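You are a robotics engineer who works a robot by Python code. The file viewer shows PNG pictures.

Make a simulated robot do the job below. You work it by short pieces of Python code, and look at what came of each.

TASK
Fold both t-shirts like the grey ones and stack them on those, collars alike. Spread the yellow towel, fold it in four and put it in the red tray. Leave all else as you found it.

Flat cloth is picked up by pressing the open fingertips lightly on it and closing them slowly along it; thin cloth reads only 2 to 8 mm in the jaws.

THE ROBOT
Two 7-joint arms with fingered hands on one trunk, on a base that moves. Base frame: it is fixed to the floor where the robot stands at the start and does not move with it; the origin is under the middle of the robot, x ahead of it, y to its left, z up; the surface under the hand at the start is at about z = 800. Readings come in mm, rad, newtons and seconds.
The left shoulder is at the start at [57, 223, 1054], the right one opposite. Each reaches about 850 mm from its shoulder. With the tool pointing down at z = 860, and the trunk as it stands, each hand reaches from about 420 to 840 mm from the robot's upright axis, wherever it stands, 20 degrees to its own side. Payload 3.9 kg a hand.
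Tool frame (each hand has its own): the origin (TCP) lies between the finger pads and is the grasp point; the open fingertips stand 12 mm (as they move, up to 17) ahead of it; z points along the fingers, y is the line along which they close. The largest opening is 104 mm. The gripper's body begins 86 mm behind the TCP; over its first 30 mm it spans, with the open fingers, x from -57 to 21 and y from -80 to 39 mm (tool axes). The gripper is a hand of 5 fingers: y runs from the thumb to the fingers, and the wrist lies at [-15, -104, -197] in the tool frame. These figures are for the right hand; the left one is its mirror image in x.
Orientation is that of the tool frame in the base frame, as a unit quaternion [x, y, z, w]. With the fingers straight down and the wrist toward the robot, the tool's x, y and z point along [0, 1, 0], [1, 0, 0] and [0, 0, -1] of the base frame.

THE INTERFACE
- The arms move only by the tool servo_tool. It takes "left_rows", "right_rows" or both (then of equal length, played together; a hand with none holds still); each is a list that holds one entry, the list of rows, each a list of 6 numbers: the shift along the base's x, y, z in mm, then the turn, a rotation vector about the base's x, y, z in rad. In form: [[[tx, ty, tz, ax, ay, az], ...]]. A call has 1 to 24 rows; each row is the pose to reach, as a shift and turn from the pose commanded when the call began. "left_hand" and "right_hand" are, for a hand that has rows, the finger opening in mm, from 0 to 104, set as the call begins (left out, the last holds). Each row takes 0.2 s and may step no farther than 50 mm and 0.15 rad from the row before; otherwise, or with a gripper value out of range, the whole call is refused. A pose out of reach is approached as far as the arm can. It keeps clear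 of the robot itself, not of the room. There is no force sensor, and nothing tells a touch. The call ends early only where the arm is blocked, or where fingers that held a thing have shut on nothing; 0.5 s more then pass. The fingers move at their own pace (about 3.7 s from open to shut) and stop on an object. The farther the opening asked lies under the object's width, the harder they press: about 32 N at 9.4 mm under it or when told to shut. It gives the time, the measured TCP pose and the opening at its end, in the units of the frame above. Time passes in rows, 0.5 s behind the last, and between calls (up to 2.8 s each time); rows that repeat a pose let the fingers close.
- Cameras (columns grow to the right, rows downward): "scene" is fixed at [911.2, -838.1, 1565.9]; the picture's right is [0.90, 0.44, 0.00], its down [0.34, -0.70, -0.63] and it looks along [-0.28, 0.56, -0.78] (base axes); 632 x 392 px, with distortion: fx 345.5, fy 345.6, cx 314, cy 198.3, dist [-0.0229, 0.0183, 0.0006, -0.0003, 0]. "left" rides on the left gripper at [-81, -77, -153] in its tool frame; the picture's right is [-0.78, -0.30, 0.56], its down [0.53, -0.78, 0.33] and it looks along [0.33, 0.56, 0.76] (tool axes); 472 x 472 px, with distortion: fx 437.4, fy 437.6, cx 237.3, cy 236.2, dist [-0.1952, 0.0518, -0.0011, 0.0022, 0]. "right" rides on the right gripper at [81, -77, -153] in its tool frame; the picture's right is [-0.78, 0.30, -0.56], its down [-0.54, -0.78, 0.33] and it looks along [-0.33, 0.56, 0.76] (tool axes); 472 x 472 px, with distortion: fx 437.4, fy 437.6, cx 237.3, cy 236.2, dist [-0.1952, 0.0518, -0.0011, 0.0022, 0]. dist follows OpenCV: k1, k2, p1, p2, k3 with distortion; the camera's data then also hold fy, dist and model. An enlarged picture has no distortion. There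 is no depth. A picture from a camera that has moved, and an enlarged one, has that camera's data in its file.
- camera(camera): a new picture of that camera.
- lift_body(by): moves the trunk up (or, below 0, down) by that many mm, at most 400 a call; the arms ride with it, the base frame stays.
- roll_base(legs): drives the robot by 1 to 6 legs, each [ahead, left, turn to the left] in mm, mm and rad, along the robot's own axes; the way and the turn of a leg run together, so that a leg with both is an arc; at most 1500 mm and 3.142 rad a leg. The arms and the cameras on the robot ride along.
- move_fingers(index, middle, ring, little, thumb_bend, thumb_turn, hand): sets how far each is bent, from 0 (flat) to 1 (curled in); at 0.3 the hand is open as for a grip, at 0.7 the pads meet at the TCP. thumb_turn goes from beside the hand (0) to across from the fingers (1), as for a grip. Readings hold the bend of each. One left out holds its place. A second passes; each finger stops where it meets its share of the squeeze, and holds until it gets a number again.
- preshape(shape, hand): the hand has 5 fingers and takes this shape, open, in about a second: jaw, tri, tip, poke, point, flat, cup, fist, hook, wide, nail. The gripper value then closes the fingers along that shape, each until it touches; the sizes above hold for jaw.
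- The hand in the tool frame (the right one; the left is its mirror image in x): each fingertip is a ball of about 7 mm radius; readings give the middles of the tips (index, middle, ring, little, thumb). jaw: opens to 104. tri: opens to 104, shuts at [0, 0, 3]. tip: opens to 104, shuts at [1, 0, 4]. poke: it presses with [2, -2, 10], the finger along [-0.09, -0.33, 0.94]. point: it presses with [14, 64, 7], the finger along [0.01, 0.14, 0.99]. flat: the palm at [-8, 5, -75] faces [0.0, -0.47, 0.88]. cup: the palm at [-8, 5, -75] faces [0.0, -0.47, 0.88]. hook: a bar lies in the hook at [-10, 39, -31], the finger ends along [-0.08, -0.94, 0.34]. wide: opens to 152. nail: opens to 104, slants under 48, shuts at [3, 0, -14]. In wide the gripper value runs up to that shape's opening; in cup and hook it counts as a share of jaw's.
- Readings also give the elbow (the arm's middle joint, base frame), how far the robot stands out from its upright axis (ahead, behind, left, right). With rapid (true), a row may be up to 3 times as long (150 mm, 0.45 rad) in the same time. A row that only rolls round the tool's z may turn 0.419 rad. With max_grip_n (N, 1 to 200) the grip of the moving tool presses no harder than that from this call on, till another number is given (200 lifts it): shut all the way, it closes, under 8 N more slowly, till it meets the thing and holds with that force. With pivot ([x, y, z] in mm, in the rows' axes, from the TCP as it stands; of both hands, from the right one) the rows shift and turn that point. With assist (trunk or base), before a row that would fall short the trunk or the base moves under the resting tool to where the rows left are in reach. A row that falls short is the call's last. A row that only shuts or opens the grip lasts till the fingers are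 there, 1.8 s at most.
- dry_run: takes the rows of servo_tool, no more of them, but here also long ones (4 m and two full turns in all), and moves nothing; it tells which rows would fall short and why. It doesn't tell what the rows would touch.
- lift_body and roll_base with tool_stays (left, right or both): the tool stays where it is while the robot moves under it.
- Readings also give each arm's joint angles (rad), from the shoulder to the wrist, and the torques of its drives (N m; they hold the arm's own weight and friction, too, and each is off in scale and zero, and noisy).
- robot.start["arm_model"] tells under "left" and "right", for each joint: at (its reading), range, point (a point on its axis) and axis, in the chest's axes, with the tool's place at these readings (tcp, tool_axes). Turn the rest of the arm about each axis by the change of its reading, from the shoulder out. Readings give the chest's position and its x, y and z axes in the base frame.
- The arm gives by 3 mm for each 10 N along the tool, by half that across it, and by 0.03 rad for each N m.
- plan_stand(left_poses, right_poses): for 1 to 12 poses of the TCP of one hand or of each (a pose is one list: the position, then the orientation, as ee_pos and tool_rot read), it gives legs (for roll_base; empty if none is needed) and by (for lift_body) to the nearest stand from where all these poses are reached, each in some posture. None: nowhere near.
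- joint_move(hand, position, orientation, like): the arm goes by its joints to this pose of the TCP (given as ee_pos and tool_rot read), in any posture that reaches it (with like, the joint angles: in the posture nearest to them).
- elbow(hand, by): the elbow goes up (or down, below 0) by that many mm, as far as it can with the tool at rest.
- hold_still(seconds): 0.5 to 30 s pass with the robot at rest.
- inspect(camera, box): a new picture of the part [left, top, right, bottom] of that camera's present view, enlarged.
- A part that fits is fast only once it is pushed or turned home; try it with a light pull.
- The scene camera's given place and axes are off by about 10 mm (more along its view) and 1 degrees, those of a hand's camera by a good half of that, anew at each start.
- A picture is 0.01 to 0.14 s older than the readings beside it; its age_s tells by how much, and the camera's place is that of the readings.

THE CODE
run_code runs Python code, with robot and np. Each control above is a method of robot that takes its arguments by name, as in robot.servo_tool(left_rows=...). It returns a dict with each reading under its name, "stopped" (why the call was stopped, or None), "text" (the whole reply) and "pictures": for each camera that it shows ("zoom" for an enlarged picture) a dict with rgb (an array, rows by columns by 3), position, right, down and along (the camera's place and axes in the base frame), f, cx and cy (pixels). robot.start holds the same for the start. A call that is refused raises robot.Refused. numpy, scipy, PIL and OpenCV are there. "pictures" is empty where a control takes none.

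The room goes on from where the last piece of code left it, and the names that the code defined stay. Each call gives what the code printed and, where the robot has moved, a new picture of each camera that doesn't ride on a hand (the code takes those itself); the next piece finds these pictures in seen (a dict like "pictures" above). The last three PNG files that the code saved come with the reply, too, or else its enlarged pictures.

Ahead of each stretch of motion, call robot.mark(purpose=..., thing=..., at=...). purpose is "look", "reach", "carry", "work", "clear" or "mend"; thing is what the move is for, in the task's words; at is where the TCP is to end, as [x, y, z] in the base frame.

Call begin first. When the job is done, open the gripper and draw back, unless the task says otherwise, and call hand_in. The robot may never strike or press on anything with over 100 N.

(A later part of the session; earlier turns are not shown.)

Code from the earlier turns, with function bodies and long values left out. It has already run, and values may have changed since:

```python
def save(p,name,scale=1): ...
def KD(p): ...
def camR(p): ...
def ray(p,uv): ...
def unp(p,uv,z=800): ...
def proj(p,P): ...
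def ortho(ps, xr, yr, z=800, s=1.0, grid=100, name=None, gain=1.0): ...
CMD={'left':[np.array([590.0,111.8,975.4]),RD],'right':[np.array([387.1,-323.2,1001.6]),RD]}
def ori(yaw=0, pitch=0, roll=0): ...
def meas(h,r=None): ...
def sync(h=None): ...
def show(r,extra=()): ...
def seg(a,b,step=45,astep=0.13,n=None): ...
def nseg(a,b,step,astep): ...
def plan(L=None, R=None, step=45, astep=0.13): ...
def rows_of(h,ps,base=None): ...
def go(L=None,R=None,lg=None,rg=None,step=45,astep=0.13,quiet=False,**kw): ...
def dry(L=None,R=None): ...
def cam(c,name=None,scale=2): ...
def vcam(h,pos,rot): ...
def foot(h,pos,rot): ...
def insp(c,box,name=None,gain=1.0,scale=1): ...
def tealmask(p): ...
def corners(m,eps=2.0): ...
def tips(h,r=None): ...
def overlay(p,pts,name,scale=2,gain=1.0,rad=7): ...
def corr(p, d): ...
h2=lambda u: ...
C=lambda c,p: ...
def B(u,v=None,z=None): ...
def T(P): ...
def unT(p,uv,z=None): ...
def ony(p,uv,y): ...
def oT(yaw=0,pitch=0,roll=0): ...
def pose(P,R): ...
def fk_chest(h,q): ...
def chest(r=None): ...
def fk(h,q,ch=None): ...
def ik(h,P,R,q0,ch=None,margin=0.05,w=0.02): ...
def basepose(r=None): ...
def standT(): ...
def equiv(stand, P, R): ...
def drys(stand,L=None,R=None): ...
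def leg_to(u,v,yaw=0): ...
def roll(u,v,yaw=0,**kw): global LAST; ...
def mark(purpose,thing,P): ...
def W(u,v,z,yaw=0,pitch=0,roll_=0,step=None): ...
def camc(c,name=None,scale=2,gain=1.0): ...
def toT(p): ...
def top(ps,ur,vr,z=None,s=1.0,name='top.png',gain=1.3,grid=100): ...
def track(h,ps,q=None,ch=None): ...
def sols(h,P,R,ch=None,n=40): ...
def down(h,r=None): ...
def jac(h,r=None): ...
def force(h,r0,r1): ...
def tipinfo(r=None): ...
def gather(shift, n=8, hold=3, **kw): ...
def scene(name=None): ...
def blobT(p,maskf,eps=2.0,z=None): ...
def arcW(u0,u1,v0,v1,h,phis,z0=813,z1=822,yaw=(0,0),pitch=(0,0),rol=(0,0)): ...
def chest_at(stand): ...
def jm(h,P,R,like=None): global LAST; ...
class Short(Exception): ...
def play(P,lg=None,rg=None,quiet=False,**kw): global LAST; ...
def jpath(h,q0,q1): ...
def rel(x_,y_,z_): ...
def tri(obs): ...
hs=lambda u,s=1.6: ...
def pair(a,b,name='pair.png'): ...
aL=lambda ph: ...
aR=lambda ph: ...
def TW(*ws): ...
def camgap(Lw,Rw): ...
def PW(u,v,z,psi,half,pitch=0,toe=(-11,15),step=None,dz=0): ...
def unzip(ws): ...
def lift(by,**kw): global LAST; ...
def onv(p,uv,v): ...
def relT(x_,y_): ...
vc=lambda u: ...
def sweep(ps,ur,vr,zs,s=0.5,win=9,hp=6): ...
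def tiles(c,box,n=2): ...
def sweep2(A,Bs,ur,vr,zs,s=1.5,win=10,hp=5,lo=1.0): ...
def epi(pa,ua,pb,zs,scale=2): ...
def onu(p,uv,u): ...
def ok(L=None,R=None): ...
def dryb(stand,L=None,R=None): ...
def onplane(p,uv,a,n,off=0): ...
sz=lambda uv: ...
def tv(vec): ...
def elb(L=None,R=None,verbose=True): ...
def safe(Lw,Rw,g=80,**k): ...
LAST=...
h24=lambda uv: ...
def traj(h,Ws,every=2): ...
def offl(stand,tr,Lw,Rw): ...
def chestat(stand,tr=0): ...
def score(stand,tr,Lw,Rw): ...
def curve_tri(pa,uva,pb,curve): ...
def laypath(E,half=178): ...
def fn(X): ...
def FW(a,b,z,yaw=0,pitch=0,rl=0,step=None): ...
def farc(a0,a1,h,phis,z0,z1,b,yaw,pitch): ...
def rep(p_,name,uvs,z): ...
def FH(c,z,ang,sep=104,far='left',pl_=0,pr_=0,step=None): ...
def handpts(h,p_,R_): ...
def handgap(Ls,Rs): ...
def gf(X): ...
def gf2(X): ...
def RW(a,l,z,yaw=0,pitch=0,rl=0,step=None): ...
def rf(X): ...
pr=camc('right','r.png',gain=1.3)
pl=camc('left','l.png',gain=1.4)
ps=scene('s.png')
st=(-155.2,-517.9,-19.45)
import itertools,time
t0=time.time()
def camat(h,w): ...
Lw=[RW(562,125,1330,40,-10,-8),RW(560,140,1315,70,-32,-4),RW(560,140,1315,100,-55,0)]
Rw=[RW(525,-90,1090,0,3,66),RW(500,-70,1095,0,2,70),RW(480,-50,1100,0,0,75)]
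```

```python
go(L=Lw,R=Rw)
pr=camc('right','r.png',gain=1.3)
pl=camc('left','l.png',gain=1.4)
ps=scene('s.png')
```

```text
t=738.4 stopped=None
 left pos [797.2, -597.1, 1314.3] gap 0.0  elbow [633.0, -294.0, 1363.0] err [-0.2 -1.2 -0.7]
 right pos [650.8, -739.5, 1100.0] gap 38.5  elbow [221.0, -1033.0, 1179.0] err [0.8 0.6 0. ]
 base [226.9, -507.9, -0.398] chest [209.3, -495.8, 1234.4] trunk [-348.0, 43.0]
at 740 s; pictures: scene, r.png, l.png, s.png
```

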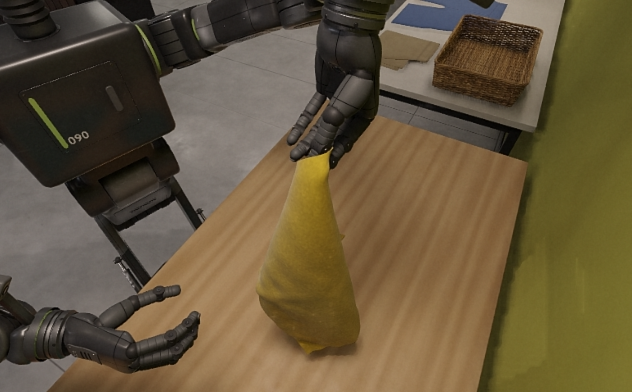

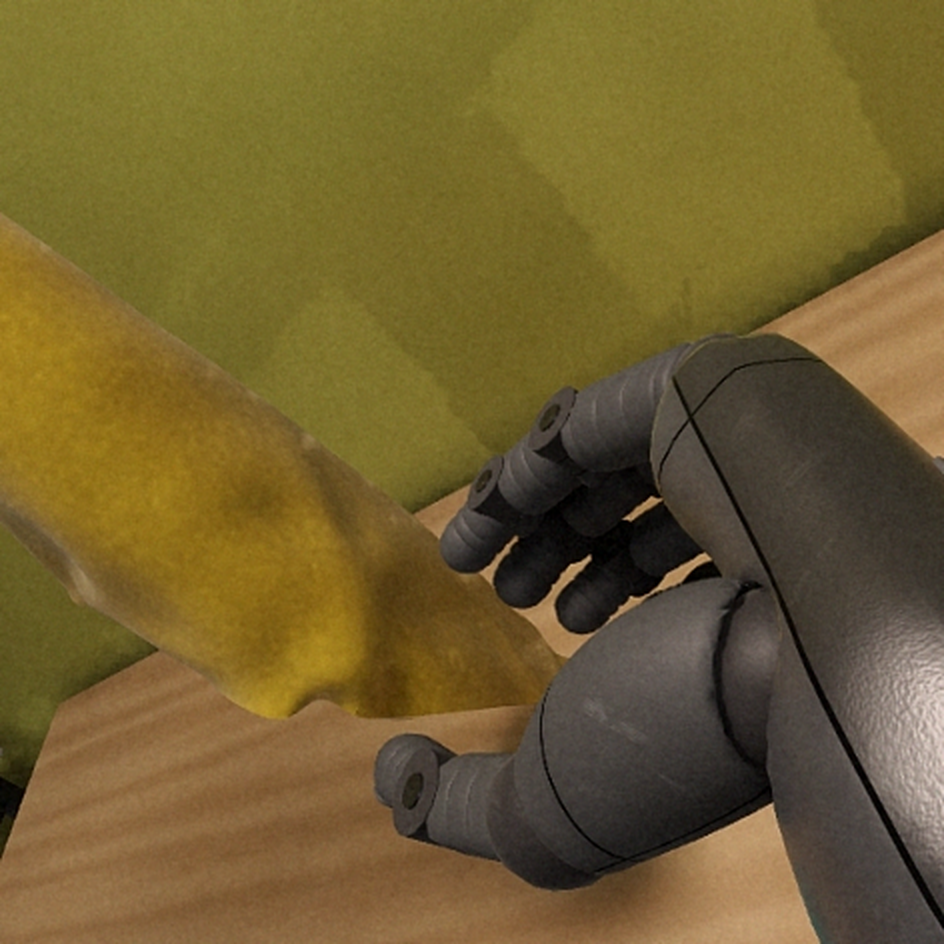

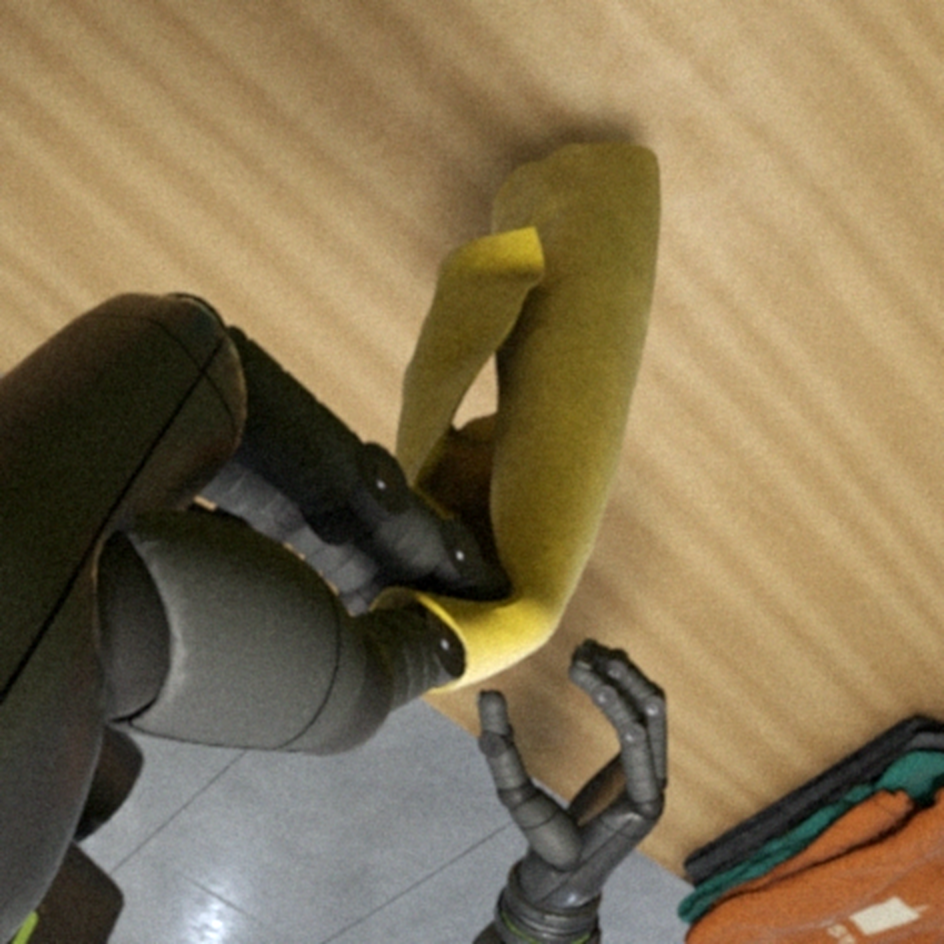

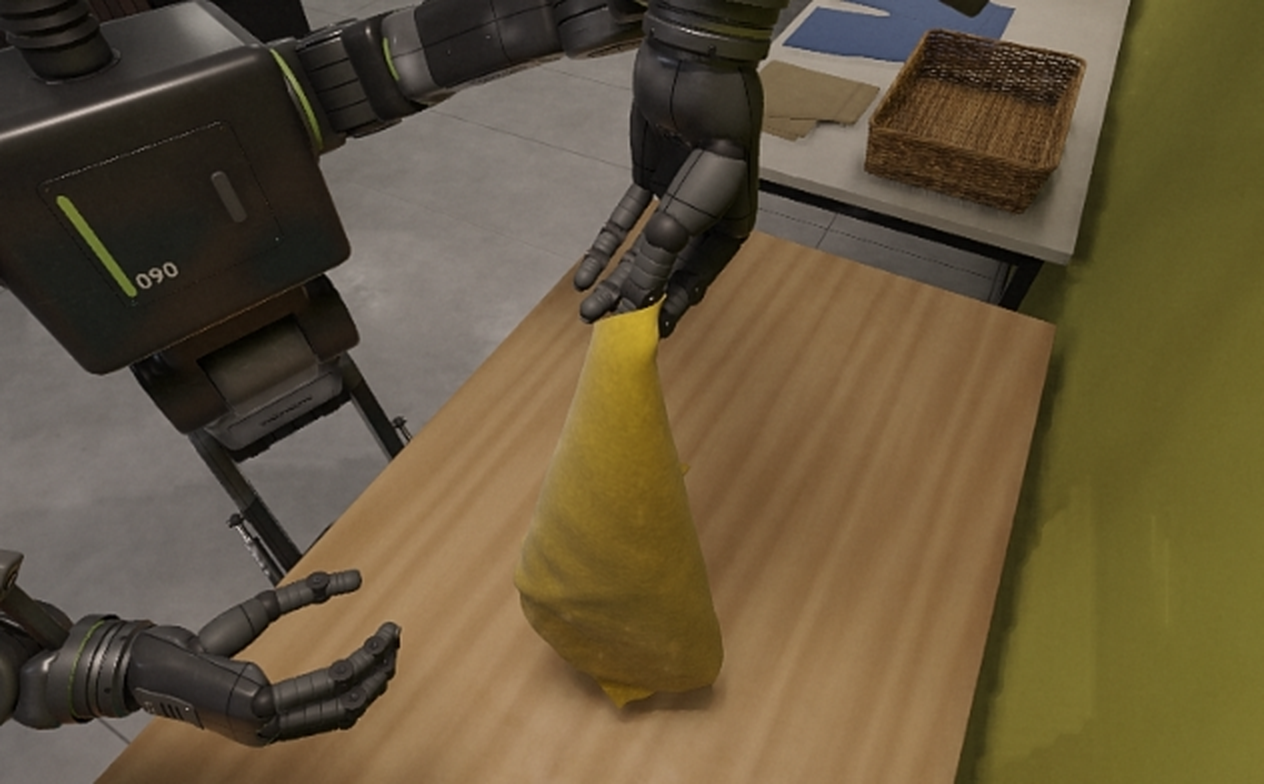

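```python
zl=C('left',insp('left',[180,90,300,260],'zl.png',1.6,2))
zr=C('right',insp('right',[0,240,160,380],'zr.png',1.8,2))
zs2=C('scene',insp('scene',[310,205,380,265],'zs2.png',1.6,2))
r=tri([(ps,h2((689,467))),(pl,h2((535,227))),(pr,h2((72,596)))]); print(r,rf(r[0]))
print(np.round(LAST['left_joint angles'],2),np.round(LAST['right_joint angles'],2))
print(np.round(robot.start['arm_model']['left']['range'],2))
for nm,p in [('l',pl),('r',pr),('s',ps)]: print(nm,rf(T(p['position'])))
```

```text
(array([ 431.4, -520. , 1107.8]), [11.6, 41.9, 37.5]) [ 553.8  193.3 1107.8]
[ 2.01  0.46 -1.4   0.94  1.93 -1.87  2.39] [ 1.28  1.01 -1.52  2.01  0.52 -0.13  2.24]
[[-1.15  2.97]
 [-0.4   2.57]
 [-2.57  2.57]
 [ 0.03  2.51]
 [-2.86  2.86]
 [-2.01  2.01]
 [-3.    3.  ]]
l [ 630.3  227.7 1465.7]
r [ 405.  -182.3 1221. ]
s [ 755.8  -36.  1576.2]
at 744 s; pictures: zl.png, zr.png, zs2.png
```

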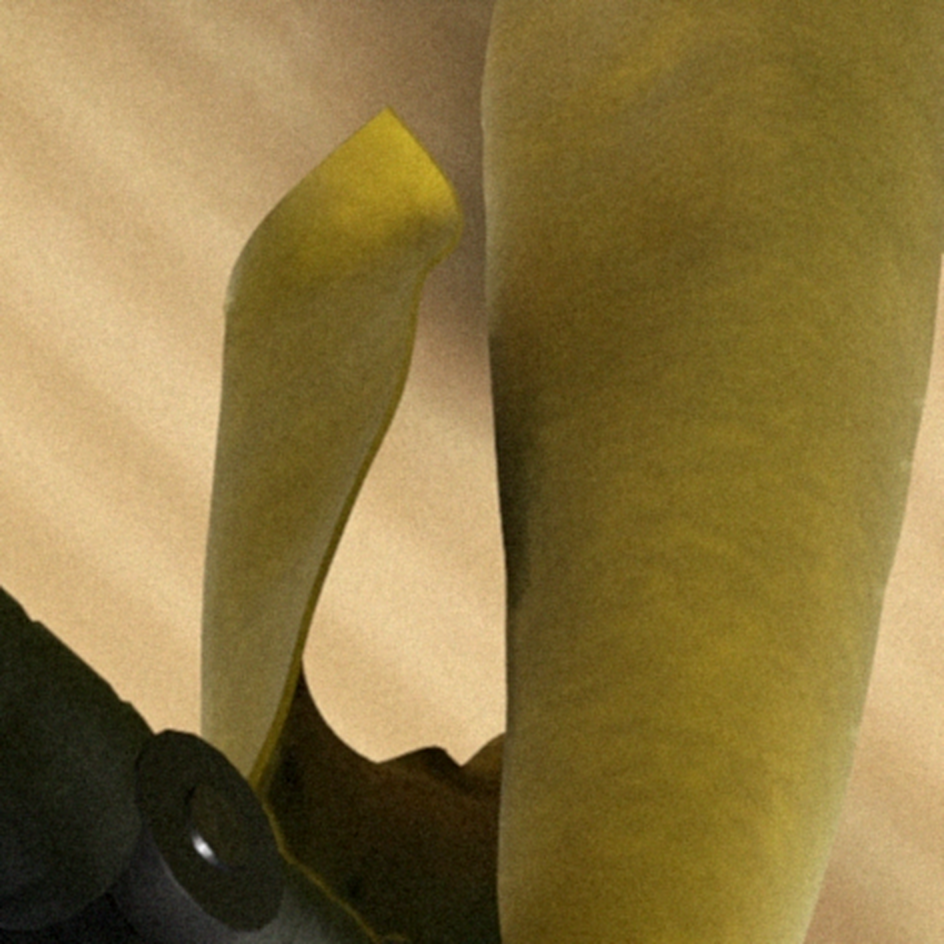

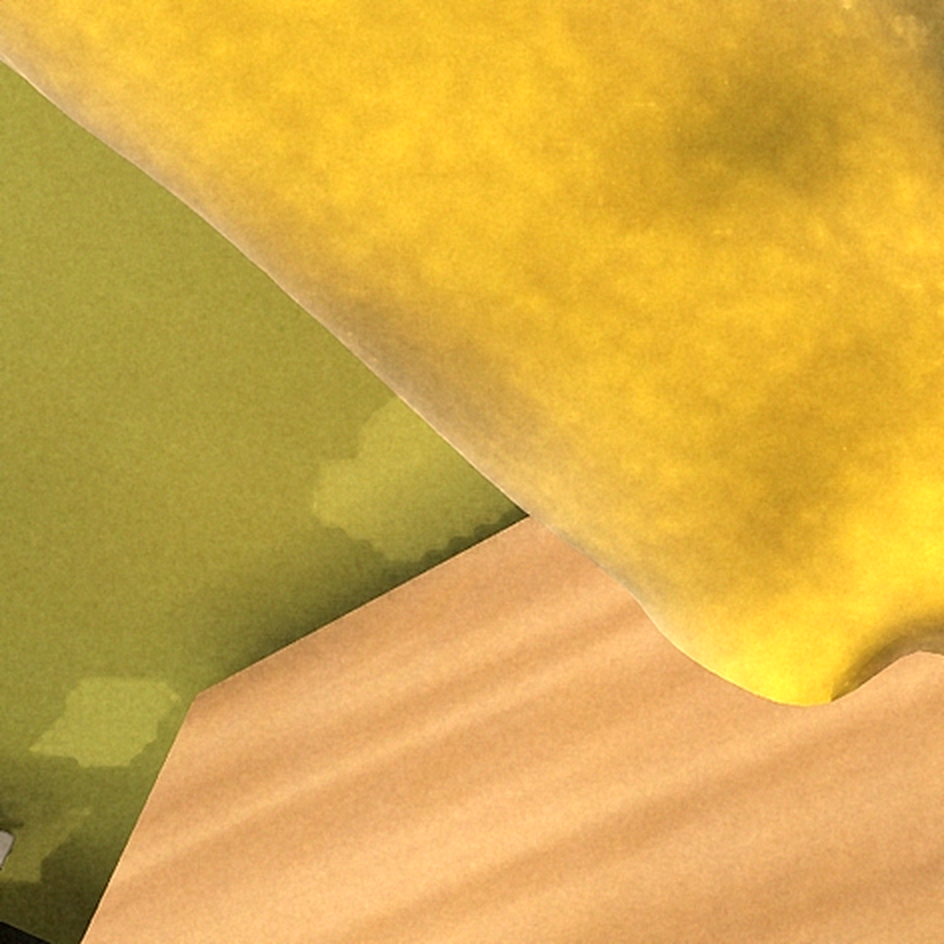

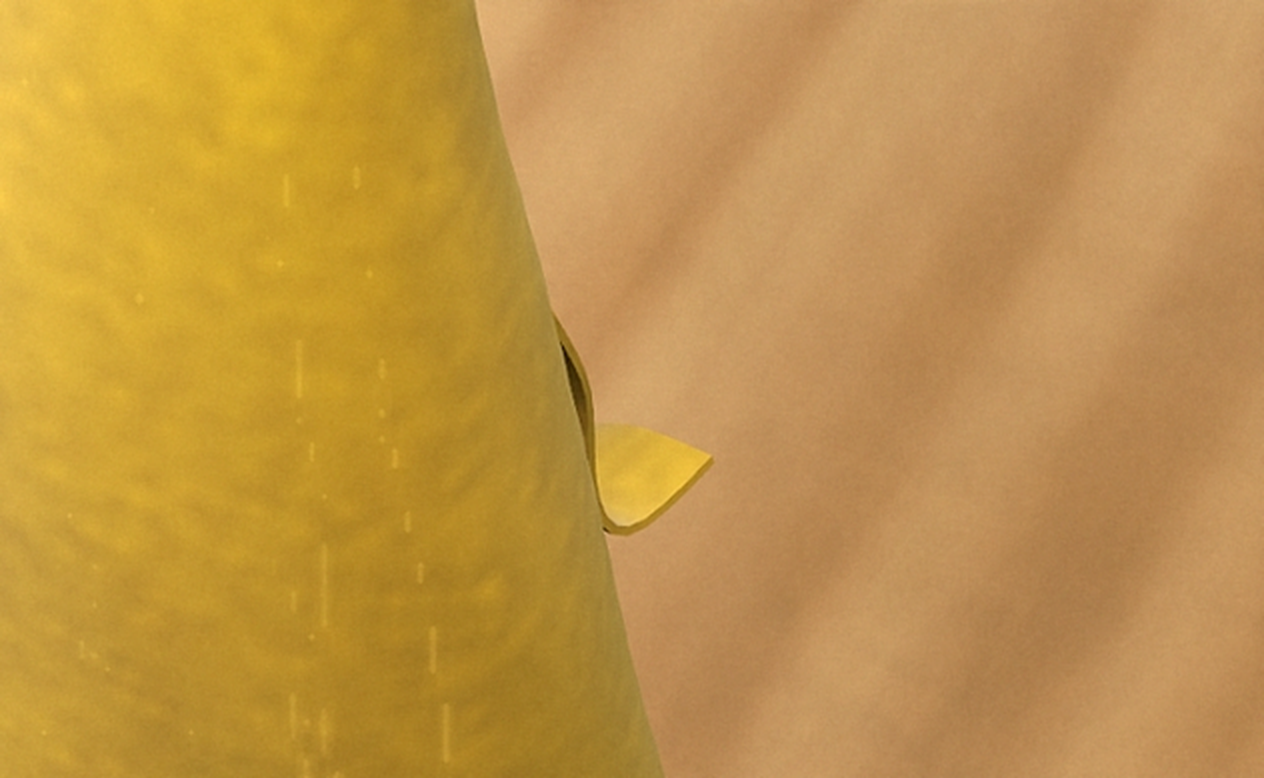

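```python
pl=camc('left','l.png',gain=1.4)
zl=C('left',insp('left',[180,90,300,260],'zl.png',1.6,2))
zs2=C('scene',insp('scene',[310,205,380,265],'zs2.png',1.6,2))
```

```text
at 746 s; pictures: l.png, zl.png, zs2.png
```

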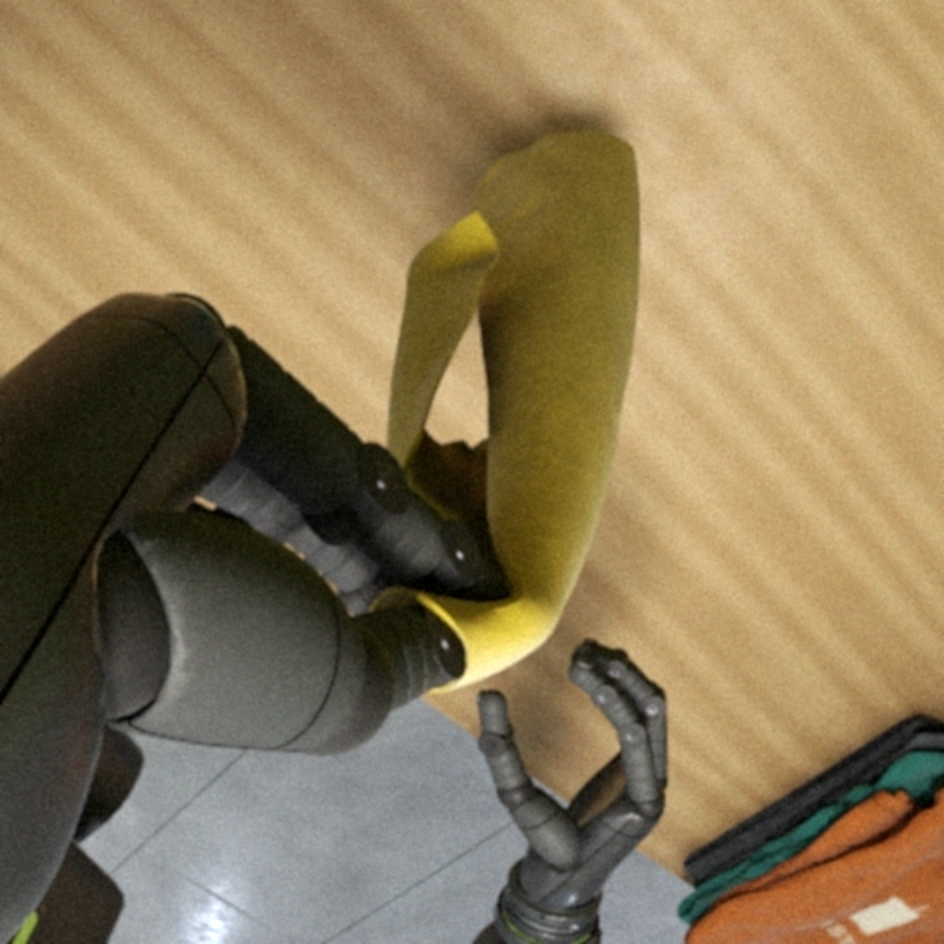

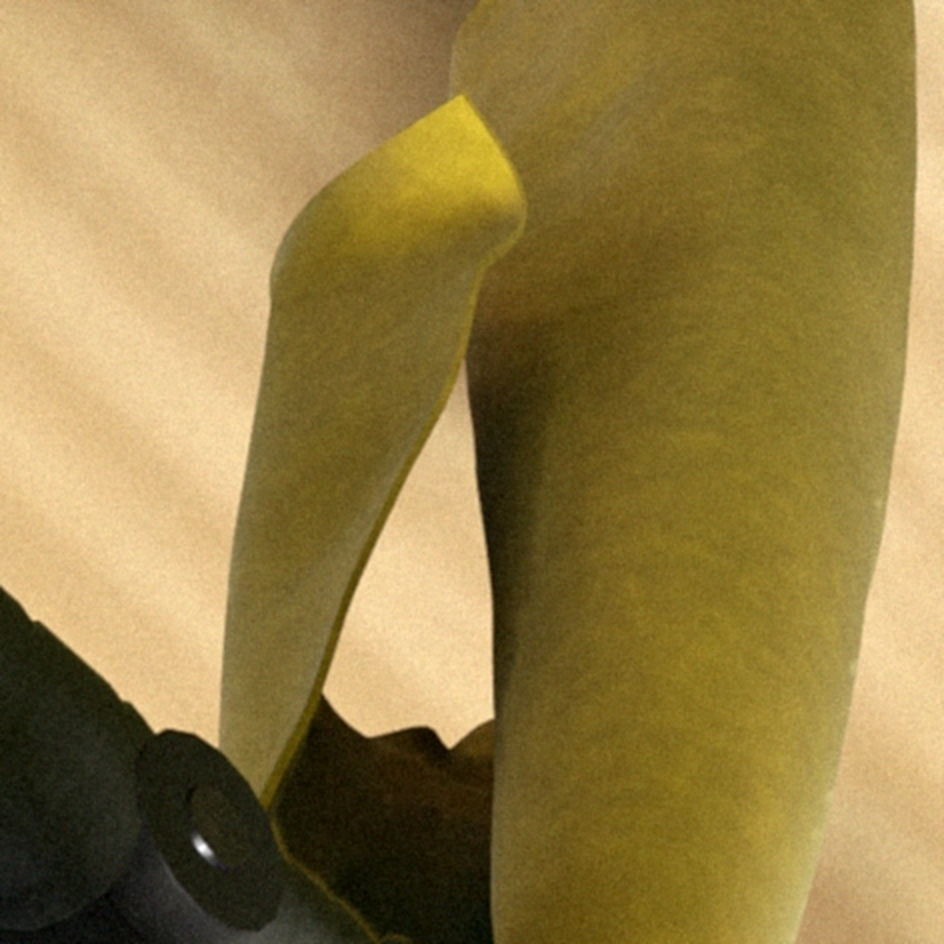

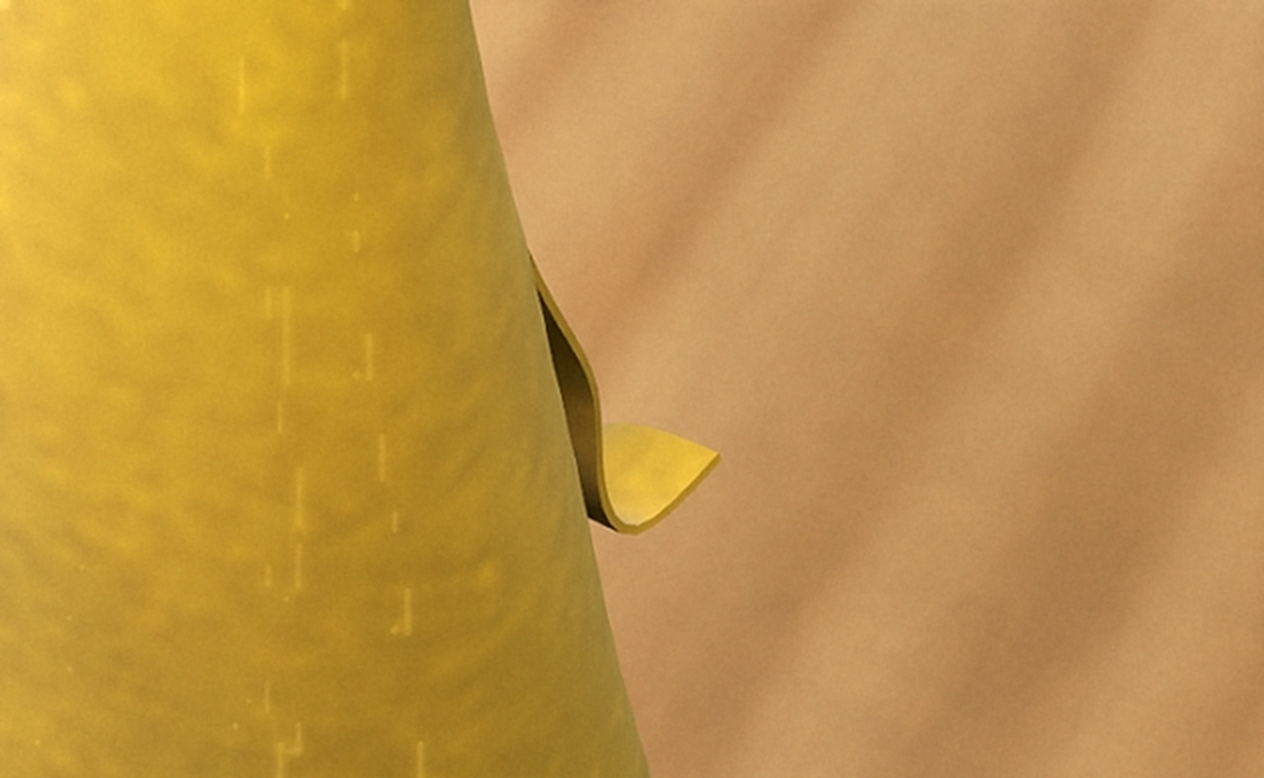

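```python
for nm,a,b in [('tip',(462,94),(720,456)),('ABbend',(526,205),(625,531)),('AB2',(485,270),(603,440)),('AB3',(440,410),(590,370)),('AD',(335,178),(640,424))]:
    r=tri([(zl,h2(a)),(zs2,h2(b))]); print(nm,r[1],rf(r[0]))
for nm,uv,z in [('robotside',(272,290),1060),('lobe',(640,150),900)]:
    print(nm,rf(unT(zl if nm!='lobe' else pl,h2(uv),z)))
```

```text
tip [0.0, 0.0] [ 577.3  193.4 1132.1]
ABbend [0.0, 0.0] [ 578.3  176.5 1135.1]
AB2 [1.5, 1.5] [ 573.5  174.6 1151.9]
AB3 [7.3, 7.3] [ 570.2  167.5 1175.3]
AD [5.2, 5.2] [ 559.3  192.5 1124.4]
robotside [ 520.5  172.6 1060. ]
lobe [648.9 156.4 900. ]
at 746 s; pictures: none, as the robot has not moved
```

```python
def interpW(a,b,n=4):
    return [RW(*(np.array(a)+(np.array(b)-np.array(a))*k/n)) for k in range(1,n+1)]
l0=(560,140,1315,100,-55,0); lm=(560,130,1330,55,0,0)
for pos in [(600,110,1345),(620,40,1345),(560,200,1345)]:
  for yaw in (50,65,80,95):
    row=[]
    for pitch,rl in [(30,0),(45,0),(60,0),(80,0),(45,25),(60,25),(80,25),(60,50),(45,-25),(70,-25)]:
        Ws=interpW(l0,lm,2)+interpW(lm,(*pos,yaw,pitch,rl),3)
        s=score(st,170,Ws,[tuple(CMD['right'])]*5)
        row.append(f"({pitch},{rl}):{s[0]}")
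    print(pos,yaw,' '.join(row))
r0=(480,-50,1100,0,0,75)
for pos in [(560,110,1130),(580,40,1130)]:
  for yaw in (30,0,-20,-40,-60):
    row=[]
    for pitch,rl in [(45,0),(60,0),(75,0),(90,0),(60,20),(75,20),(45,40)]:
        Ws=interpW(r0,(pos[0]-60,pos[1],pos[2],yaw,pitch,rl),4)+[RW(*pos,yaw,pitch,rl)]
        s=score(st,170,[RW(*lm)]*5,Ws)
        row.append(f"({pitch},{rl}):{s[0]},{s[1]}")
    print('R',pos,yaw,' '.join(row))
print(RW(0,0,0,0,60,30)[1].as_matrix().round(2), RW(0,0,0,0,0,0)[1].as_matrix().round(2))
```

```text
(600, 110, 1345) 50 (30,0):0.05 (45,0):0.05 (60,0):0.05 (80,0):0.05 (45,25):0.05 (60,25):0.05 (80,25):0.05 (60,50):0.05 (45,-25):0.05 (70,-25):0.05
(600, 110, 1345) 65 (30,0):0.05 (45,0):0.05 (60,0):0.05 (80,0):-1 (45,25):-1 (60,25):0.05 (80,25):0.05 (60,50):-1 (45,-25):0.05 (70,-25):-1
(600, 110, 1345) 80 (30,0):-1 (45,0):-1 (60,0):-1 (80,0):-1 (45,25):-1 (60,25):-1 (80,25):-1 (60,50):-1 (45,-25):-1 (70,-25):-1
(600, 110, 1345) 95 (30,0):-1 (45,0):-1 (60,0):-1 (80,0):-1 (45,25):-1 (60,25):-1 (80,25):-1 (60,50):-1 (45,-25):-1 (70,-25):-1
(620, 40, 1345) 50 (30,0):0.05 (45,0):0.05 (60,0):-1 (80,0):0.05 (45,25):-1 (60,25):0.05 (80,25):-1 (60,50):0.05 (45,-25):0.05 (70,-25):-1
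(620, 40, 1345) 65 (30,0):-1 (45,0):-1 (60,0):-1 (80,0):-1 (45,25):-1 (60,25):-1 (80,25):-1 (60,50):-1 (45,-25):-1 (70,-25):-1
(620, 40, 1345) 80 (30,0):-1 (45,0):-1 (60,0):-1 (80,0):-1 (45,25):-1 (60,25):-1 (80,25):-1 (60,50):-1 (45,-25):-1 (70,-25):-1
(620, 40, 1345) 95 (30,0):-1 (45,0):-1 (60,0):-1 (80,0):-1 (45,25):-1 (60,25):-1 (80,25):-1 (60,50):-1 (45,-25):-1 (70,-25):-1
(560, 200, 1345) 50 (30,0):0.05 (45,0):0.05 (60,0):0.05 (80,0):-1 (45,25):0.05 (60,25):0.05 (80,25):0.05 (60,50):0.05 (45,-25):0.05 (70,-25):0.05
(560, 200, 1345) 65 (30,0):0.05 (45,0):0.05 (60,0):0.05 (80,0):-1 (45,25):0.05 (60,25):0.05 (80,25):0.05 (60,50):0.05 (45,-25):0.05 (70,-25):-1
(560, 200, 1345) 80 (30,0):0.05 (45,0):-1 (60,0):-1 (80,0):-1 (45,25):-1 (60,25):-1 (80,25):-1 (60,50):0.05 (45,-25):0.05 (70,-25):-1
(560, 200, 1345) 95 (30,0):-1 (45,0):-1 (60,0):-1 (80,0):-1 (45,25):-1 (60,25):-1 (80,25):-1 (60,50):-1 (45,-25):-1 (70,-25):-1
R (560, 110, 1130) 30 (45,0):0.05,1045 (60,0):0.05,1041 (75,0):0.05,1010 (90,0):0.05,993 (60,20):0.05,1006 (75,20):0.05,970 (45,40):0.05,1011
R (560, 110, 1130) 0 (45,0):0.05,1043 (60,0):0.05,1039 (75,0):0.05,1034 (90,0):0.05,1021 (60,20):0.05,1018 (75,20):0.05,1005 (45,40):0.05,1003
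R (560, 110, 1130) -20 (45,0):0.05,1042 (60,0):0.05,1038 (75,0):0.05,1035 (90,0):0.05,1031 (60,20):0.05,1021 (75,20):0.05,1012 (45,40):0.05,998
R (560, 110, 1130) -40 (45,0):-1,0 (60,0):-1,0 (75,0):-1,0 (90,0):-1,0 (60,20):-1,0 (75,20):-1,0 (45,40):-1,0
R (560, 110, 1130) -60 (45,0):-1,0 (60,0):-1,0 (75,0):-1,0 (90,0):-1,0 (60,20):-1,0 (75,20):-1,0 (45,40):-1,0
R (580, 40, 1130) 30 (45,0):0.05,1049 (60,0):0.05,1040 (75,0):0.05,992 (90,0):0.05,977 (60,20):0.05,1003 (75,20):0.05,957 (45,40):0.05,1017
R (580, 40, 1130) 0 (45,0):0.05,1047 (60,0):0.05,1043 (75,0):0.05,1033 (90,0):0.05,1019 (60,20):0.05,1020 (75,20):0.05,1003 (45,40):0.05,1006
R (580, 40, 1130) -20 (45,0):0.05,1046 (60,0):0.05,1041 (75,0):0.05,1037 (90,0):0.05,1030 (60,20):0.05,1021 (75,20):0.05,1010 (45,40):0.05,1001
R (580, 40, 1130) -40 (45,0):-1,0 (60,0):0.05,1026 (75,0):0.05,1029 (90,0):0.05,1023 (60,20):0.05,1019 (75,20):-1,0 (45,40):0.05,1001
R (580, 40, 1130) -60 (45,0):-1,0 (60,0):-1,0 (75,0):-1,0 (90,0):-1,0 (60,20):-1,0 (75,20):-1,0 (45,40):-1,0
[[ 0.34  0.29  0.9 ]
 [ 0.8  -0.59 -0.11]
 [ 0.5   0.75 -0.43]] [[ 0.39  0.92  0.  ]
 [ 0.92 -0.39  0.  ]
 [ 0.    0.   -1.  ]]
at 746 s; pictures: none, as the robot has not moved
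```

```python
Lw=interpW(l0,(575,130,1335,65,5,0),2)+interpW((575,130,1335,65,5,0),(610,110,1340,58,60,30),3)
print(safe(Lw,[tuple(CMD['right'])]*5))
mark('work','yellow towel',tuple(T(Lw[-1][0])))
go(L=Lw,astep=0.11)
pr=camc('right','r.png',gain=1.3)
pl=camc('left','l.png',gain=1.4)
ps=scene('s.png')
```

```text
True
t=751.7 stopped=None
 left pos [832.2, -642.8, 1340.6] gap 0.0  elbow [589.0, -464.0, 1362.0] err [0.3 0.1 0.6]
 right pos [650.4, -740.6, 1100.3] gap 38.5  elbow [221.0, -1033.0, 1179.0] err [ 0.4 -0.5  0.3]
 base [226.9, -507.9, -0.398] chest [208.6, -497.7, 1234.8] trunk [-348.0, 43.0]
at 753 s; pictures: scene, r.png, l.png, s.png
```

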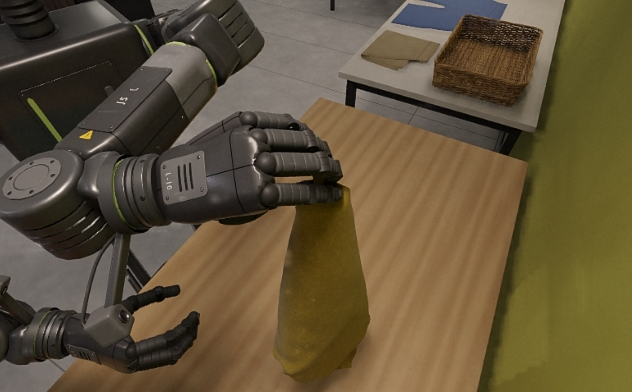

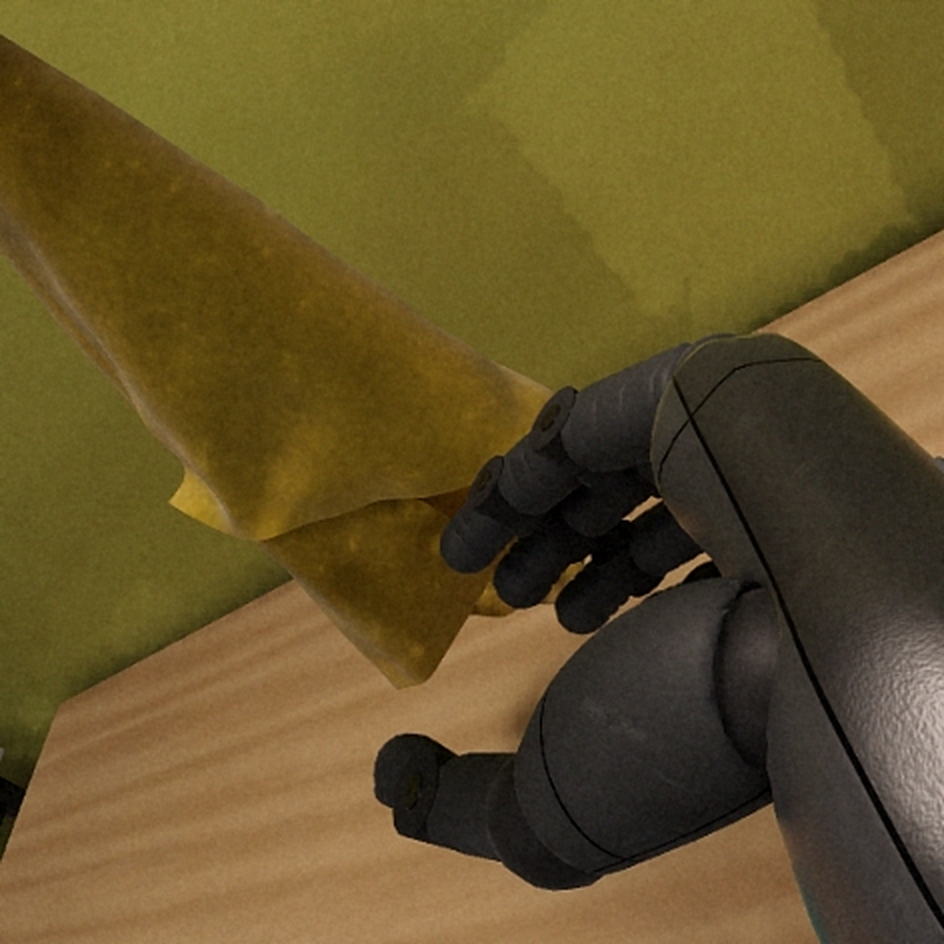

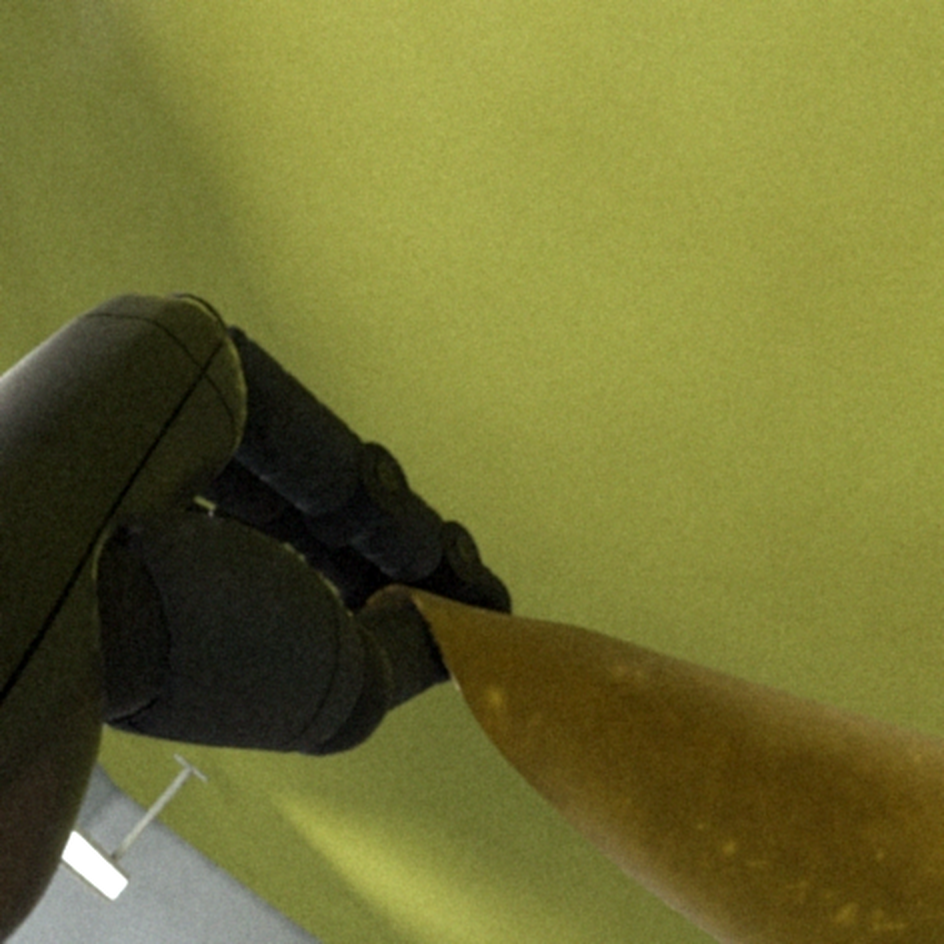

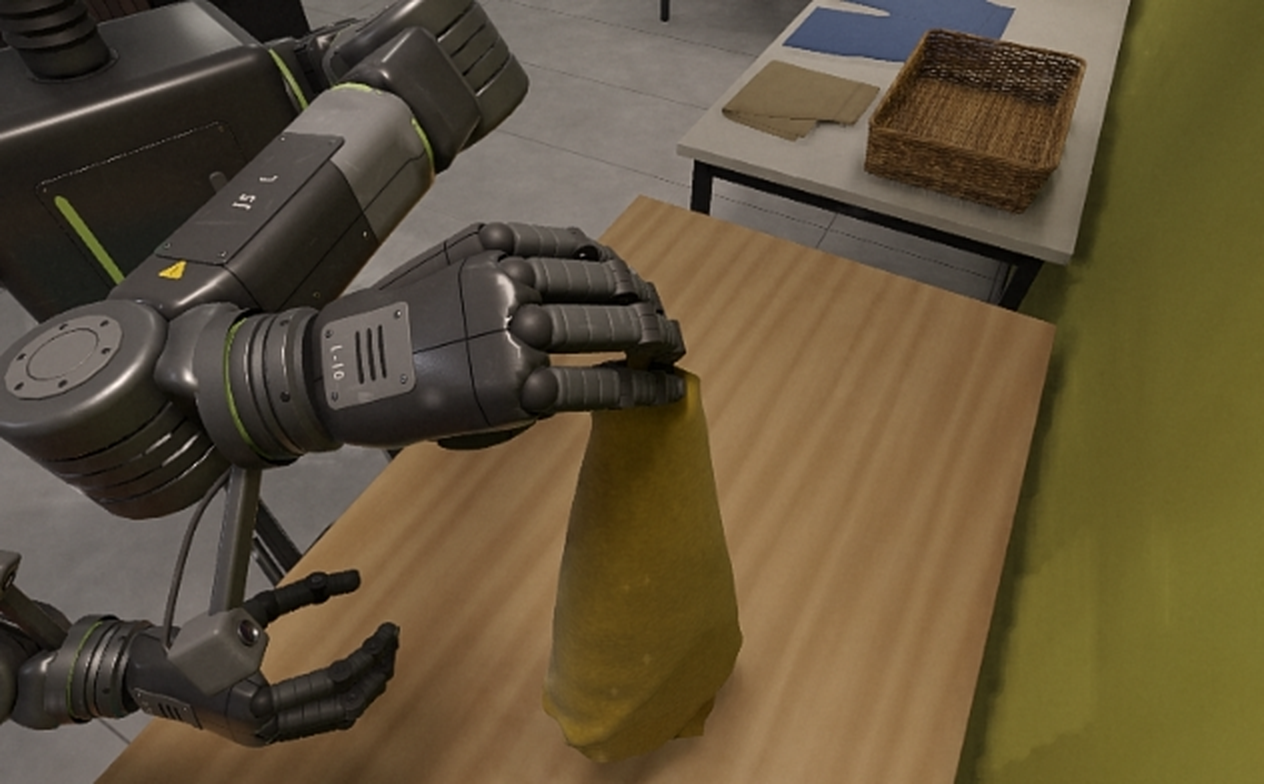

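```python
pr=camc('right','r.png',gain=1.5)
zr=C('right',insp('right',[0,130,220,350],'zr.png',1.8,2))
print('lcam',rf(T(pl['position'])),'lwrist',rf(T(CMD['left'][0]+CMD['left'][1].apply([15,-104,-197]))),'lelbow',rf(T(np.array(LAST['left_elbow']))))
print('rcam',rf(T(pr['position'])))
for z in (1060,1080,1100,1120): print(z,rf(unT(pr,h2((168,502)),z)))
```

```text
lcam [ 585.1  -73.  1302.7] lwrist [ 484.6  -74.1 1354.8] lelbow [ 316.8  180.8 1362. ]
rcam [ 404.9 -183.1 1221.5]
1060 [ 619.2  278.3 1060. ]
1080 [ 592.7  221.2 1080. ]
1100 [ 566.1  164.1 1100. ]
1120 [ 539.6  106.9 1120. ]
at 757 s; pictures: r.png, zr.png
```

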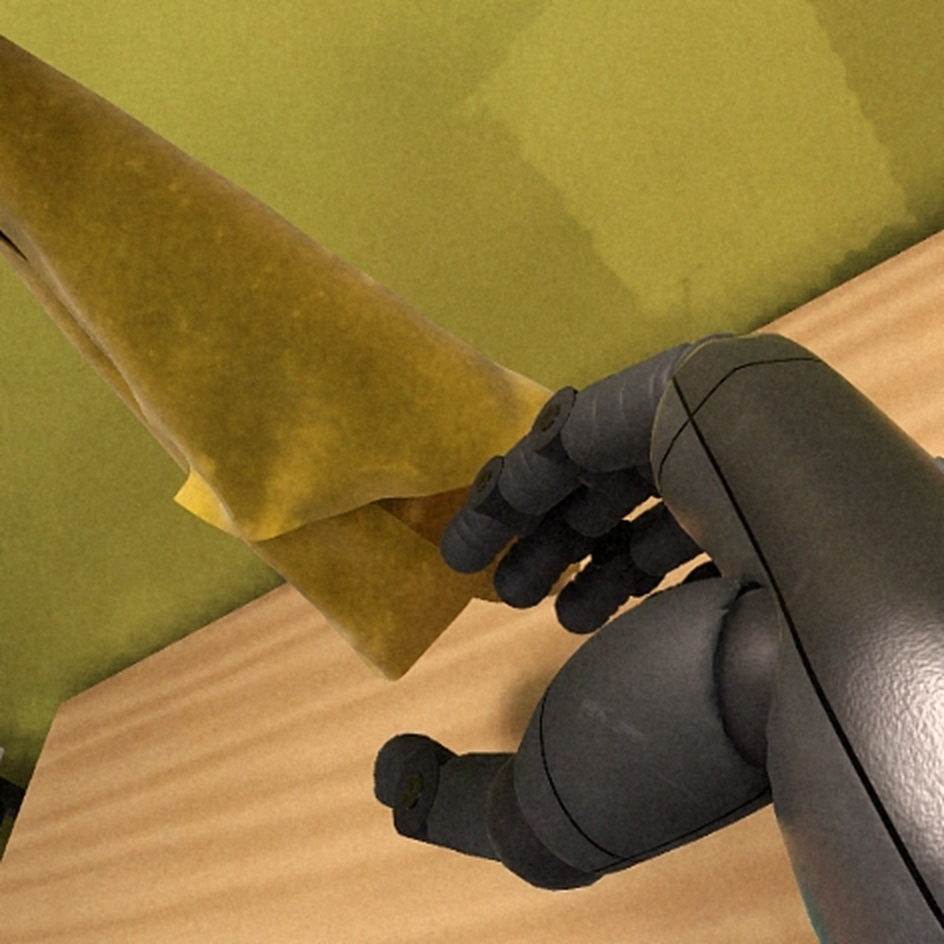

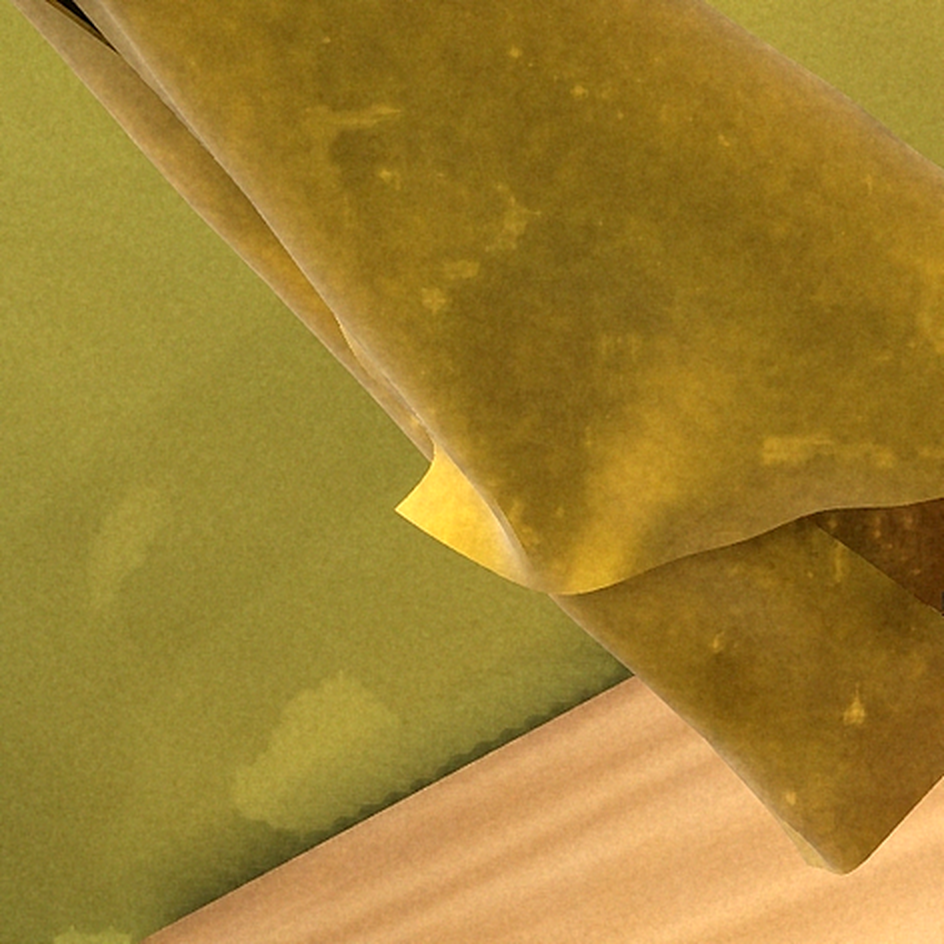

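```python
Rw=[RW(472,10,1105,5,30,55),RW(472,70,1110,5,58,28),RW(485,120,1112,0,80,0)]
ok=safe([tuple(CMD['left'])]*3,Rw); print(ok)
if ok:
    mark('reach','yellow towel second corner',tuple(T(RW(565,130,1110)[0])))
    go(R=Rw,rg=38)
    pr2=camc('right','r.png',gain=1.5)
    ps=scene('s.png')
```

```text
True
t=760.9 stopped=None
 left pos [832.7, -641.5, 1340.3] gap 0.0  elbow [588.0, -465.0, 1362.0] err [0.8 1.4 0.3]
 right pos [721.2, -585.3, 1111.7] gap 37.1  elbow [422.0, -803.0, 1061.0] err [ 0.7 -0.  -0.3]
 base [226.9, -507.9, -0.398] chest [209.5, -495.9, 1234.0] trunk [-348.0, 43.0]
at 761 s; pictures: scene, r.png, s.png
```

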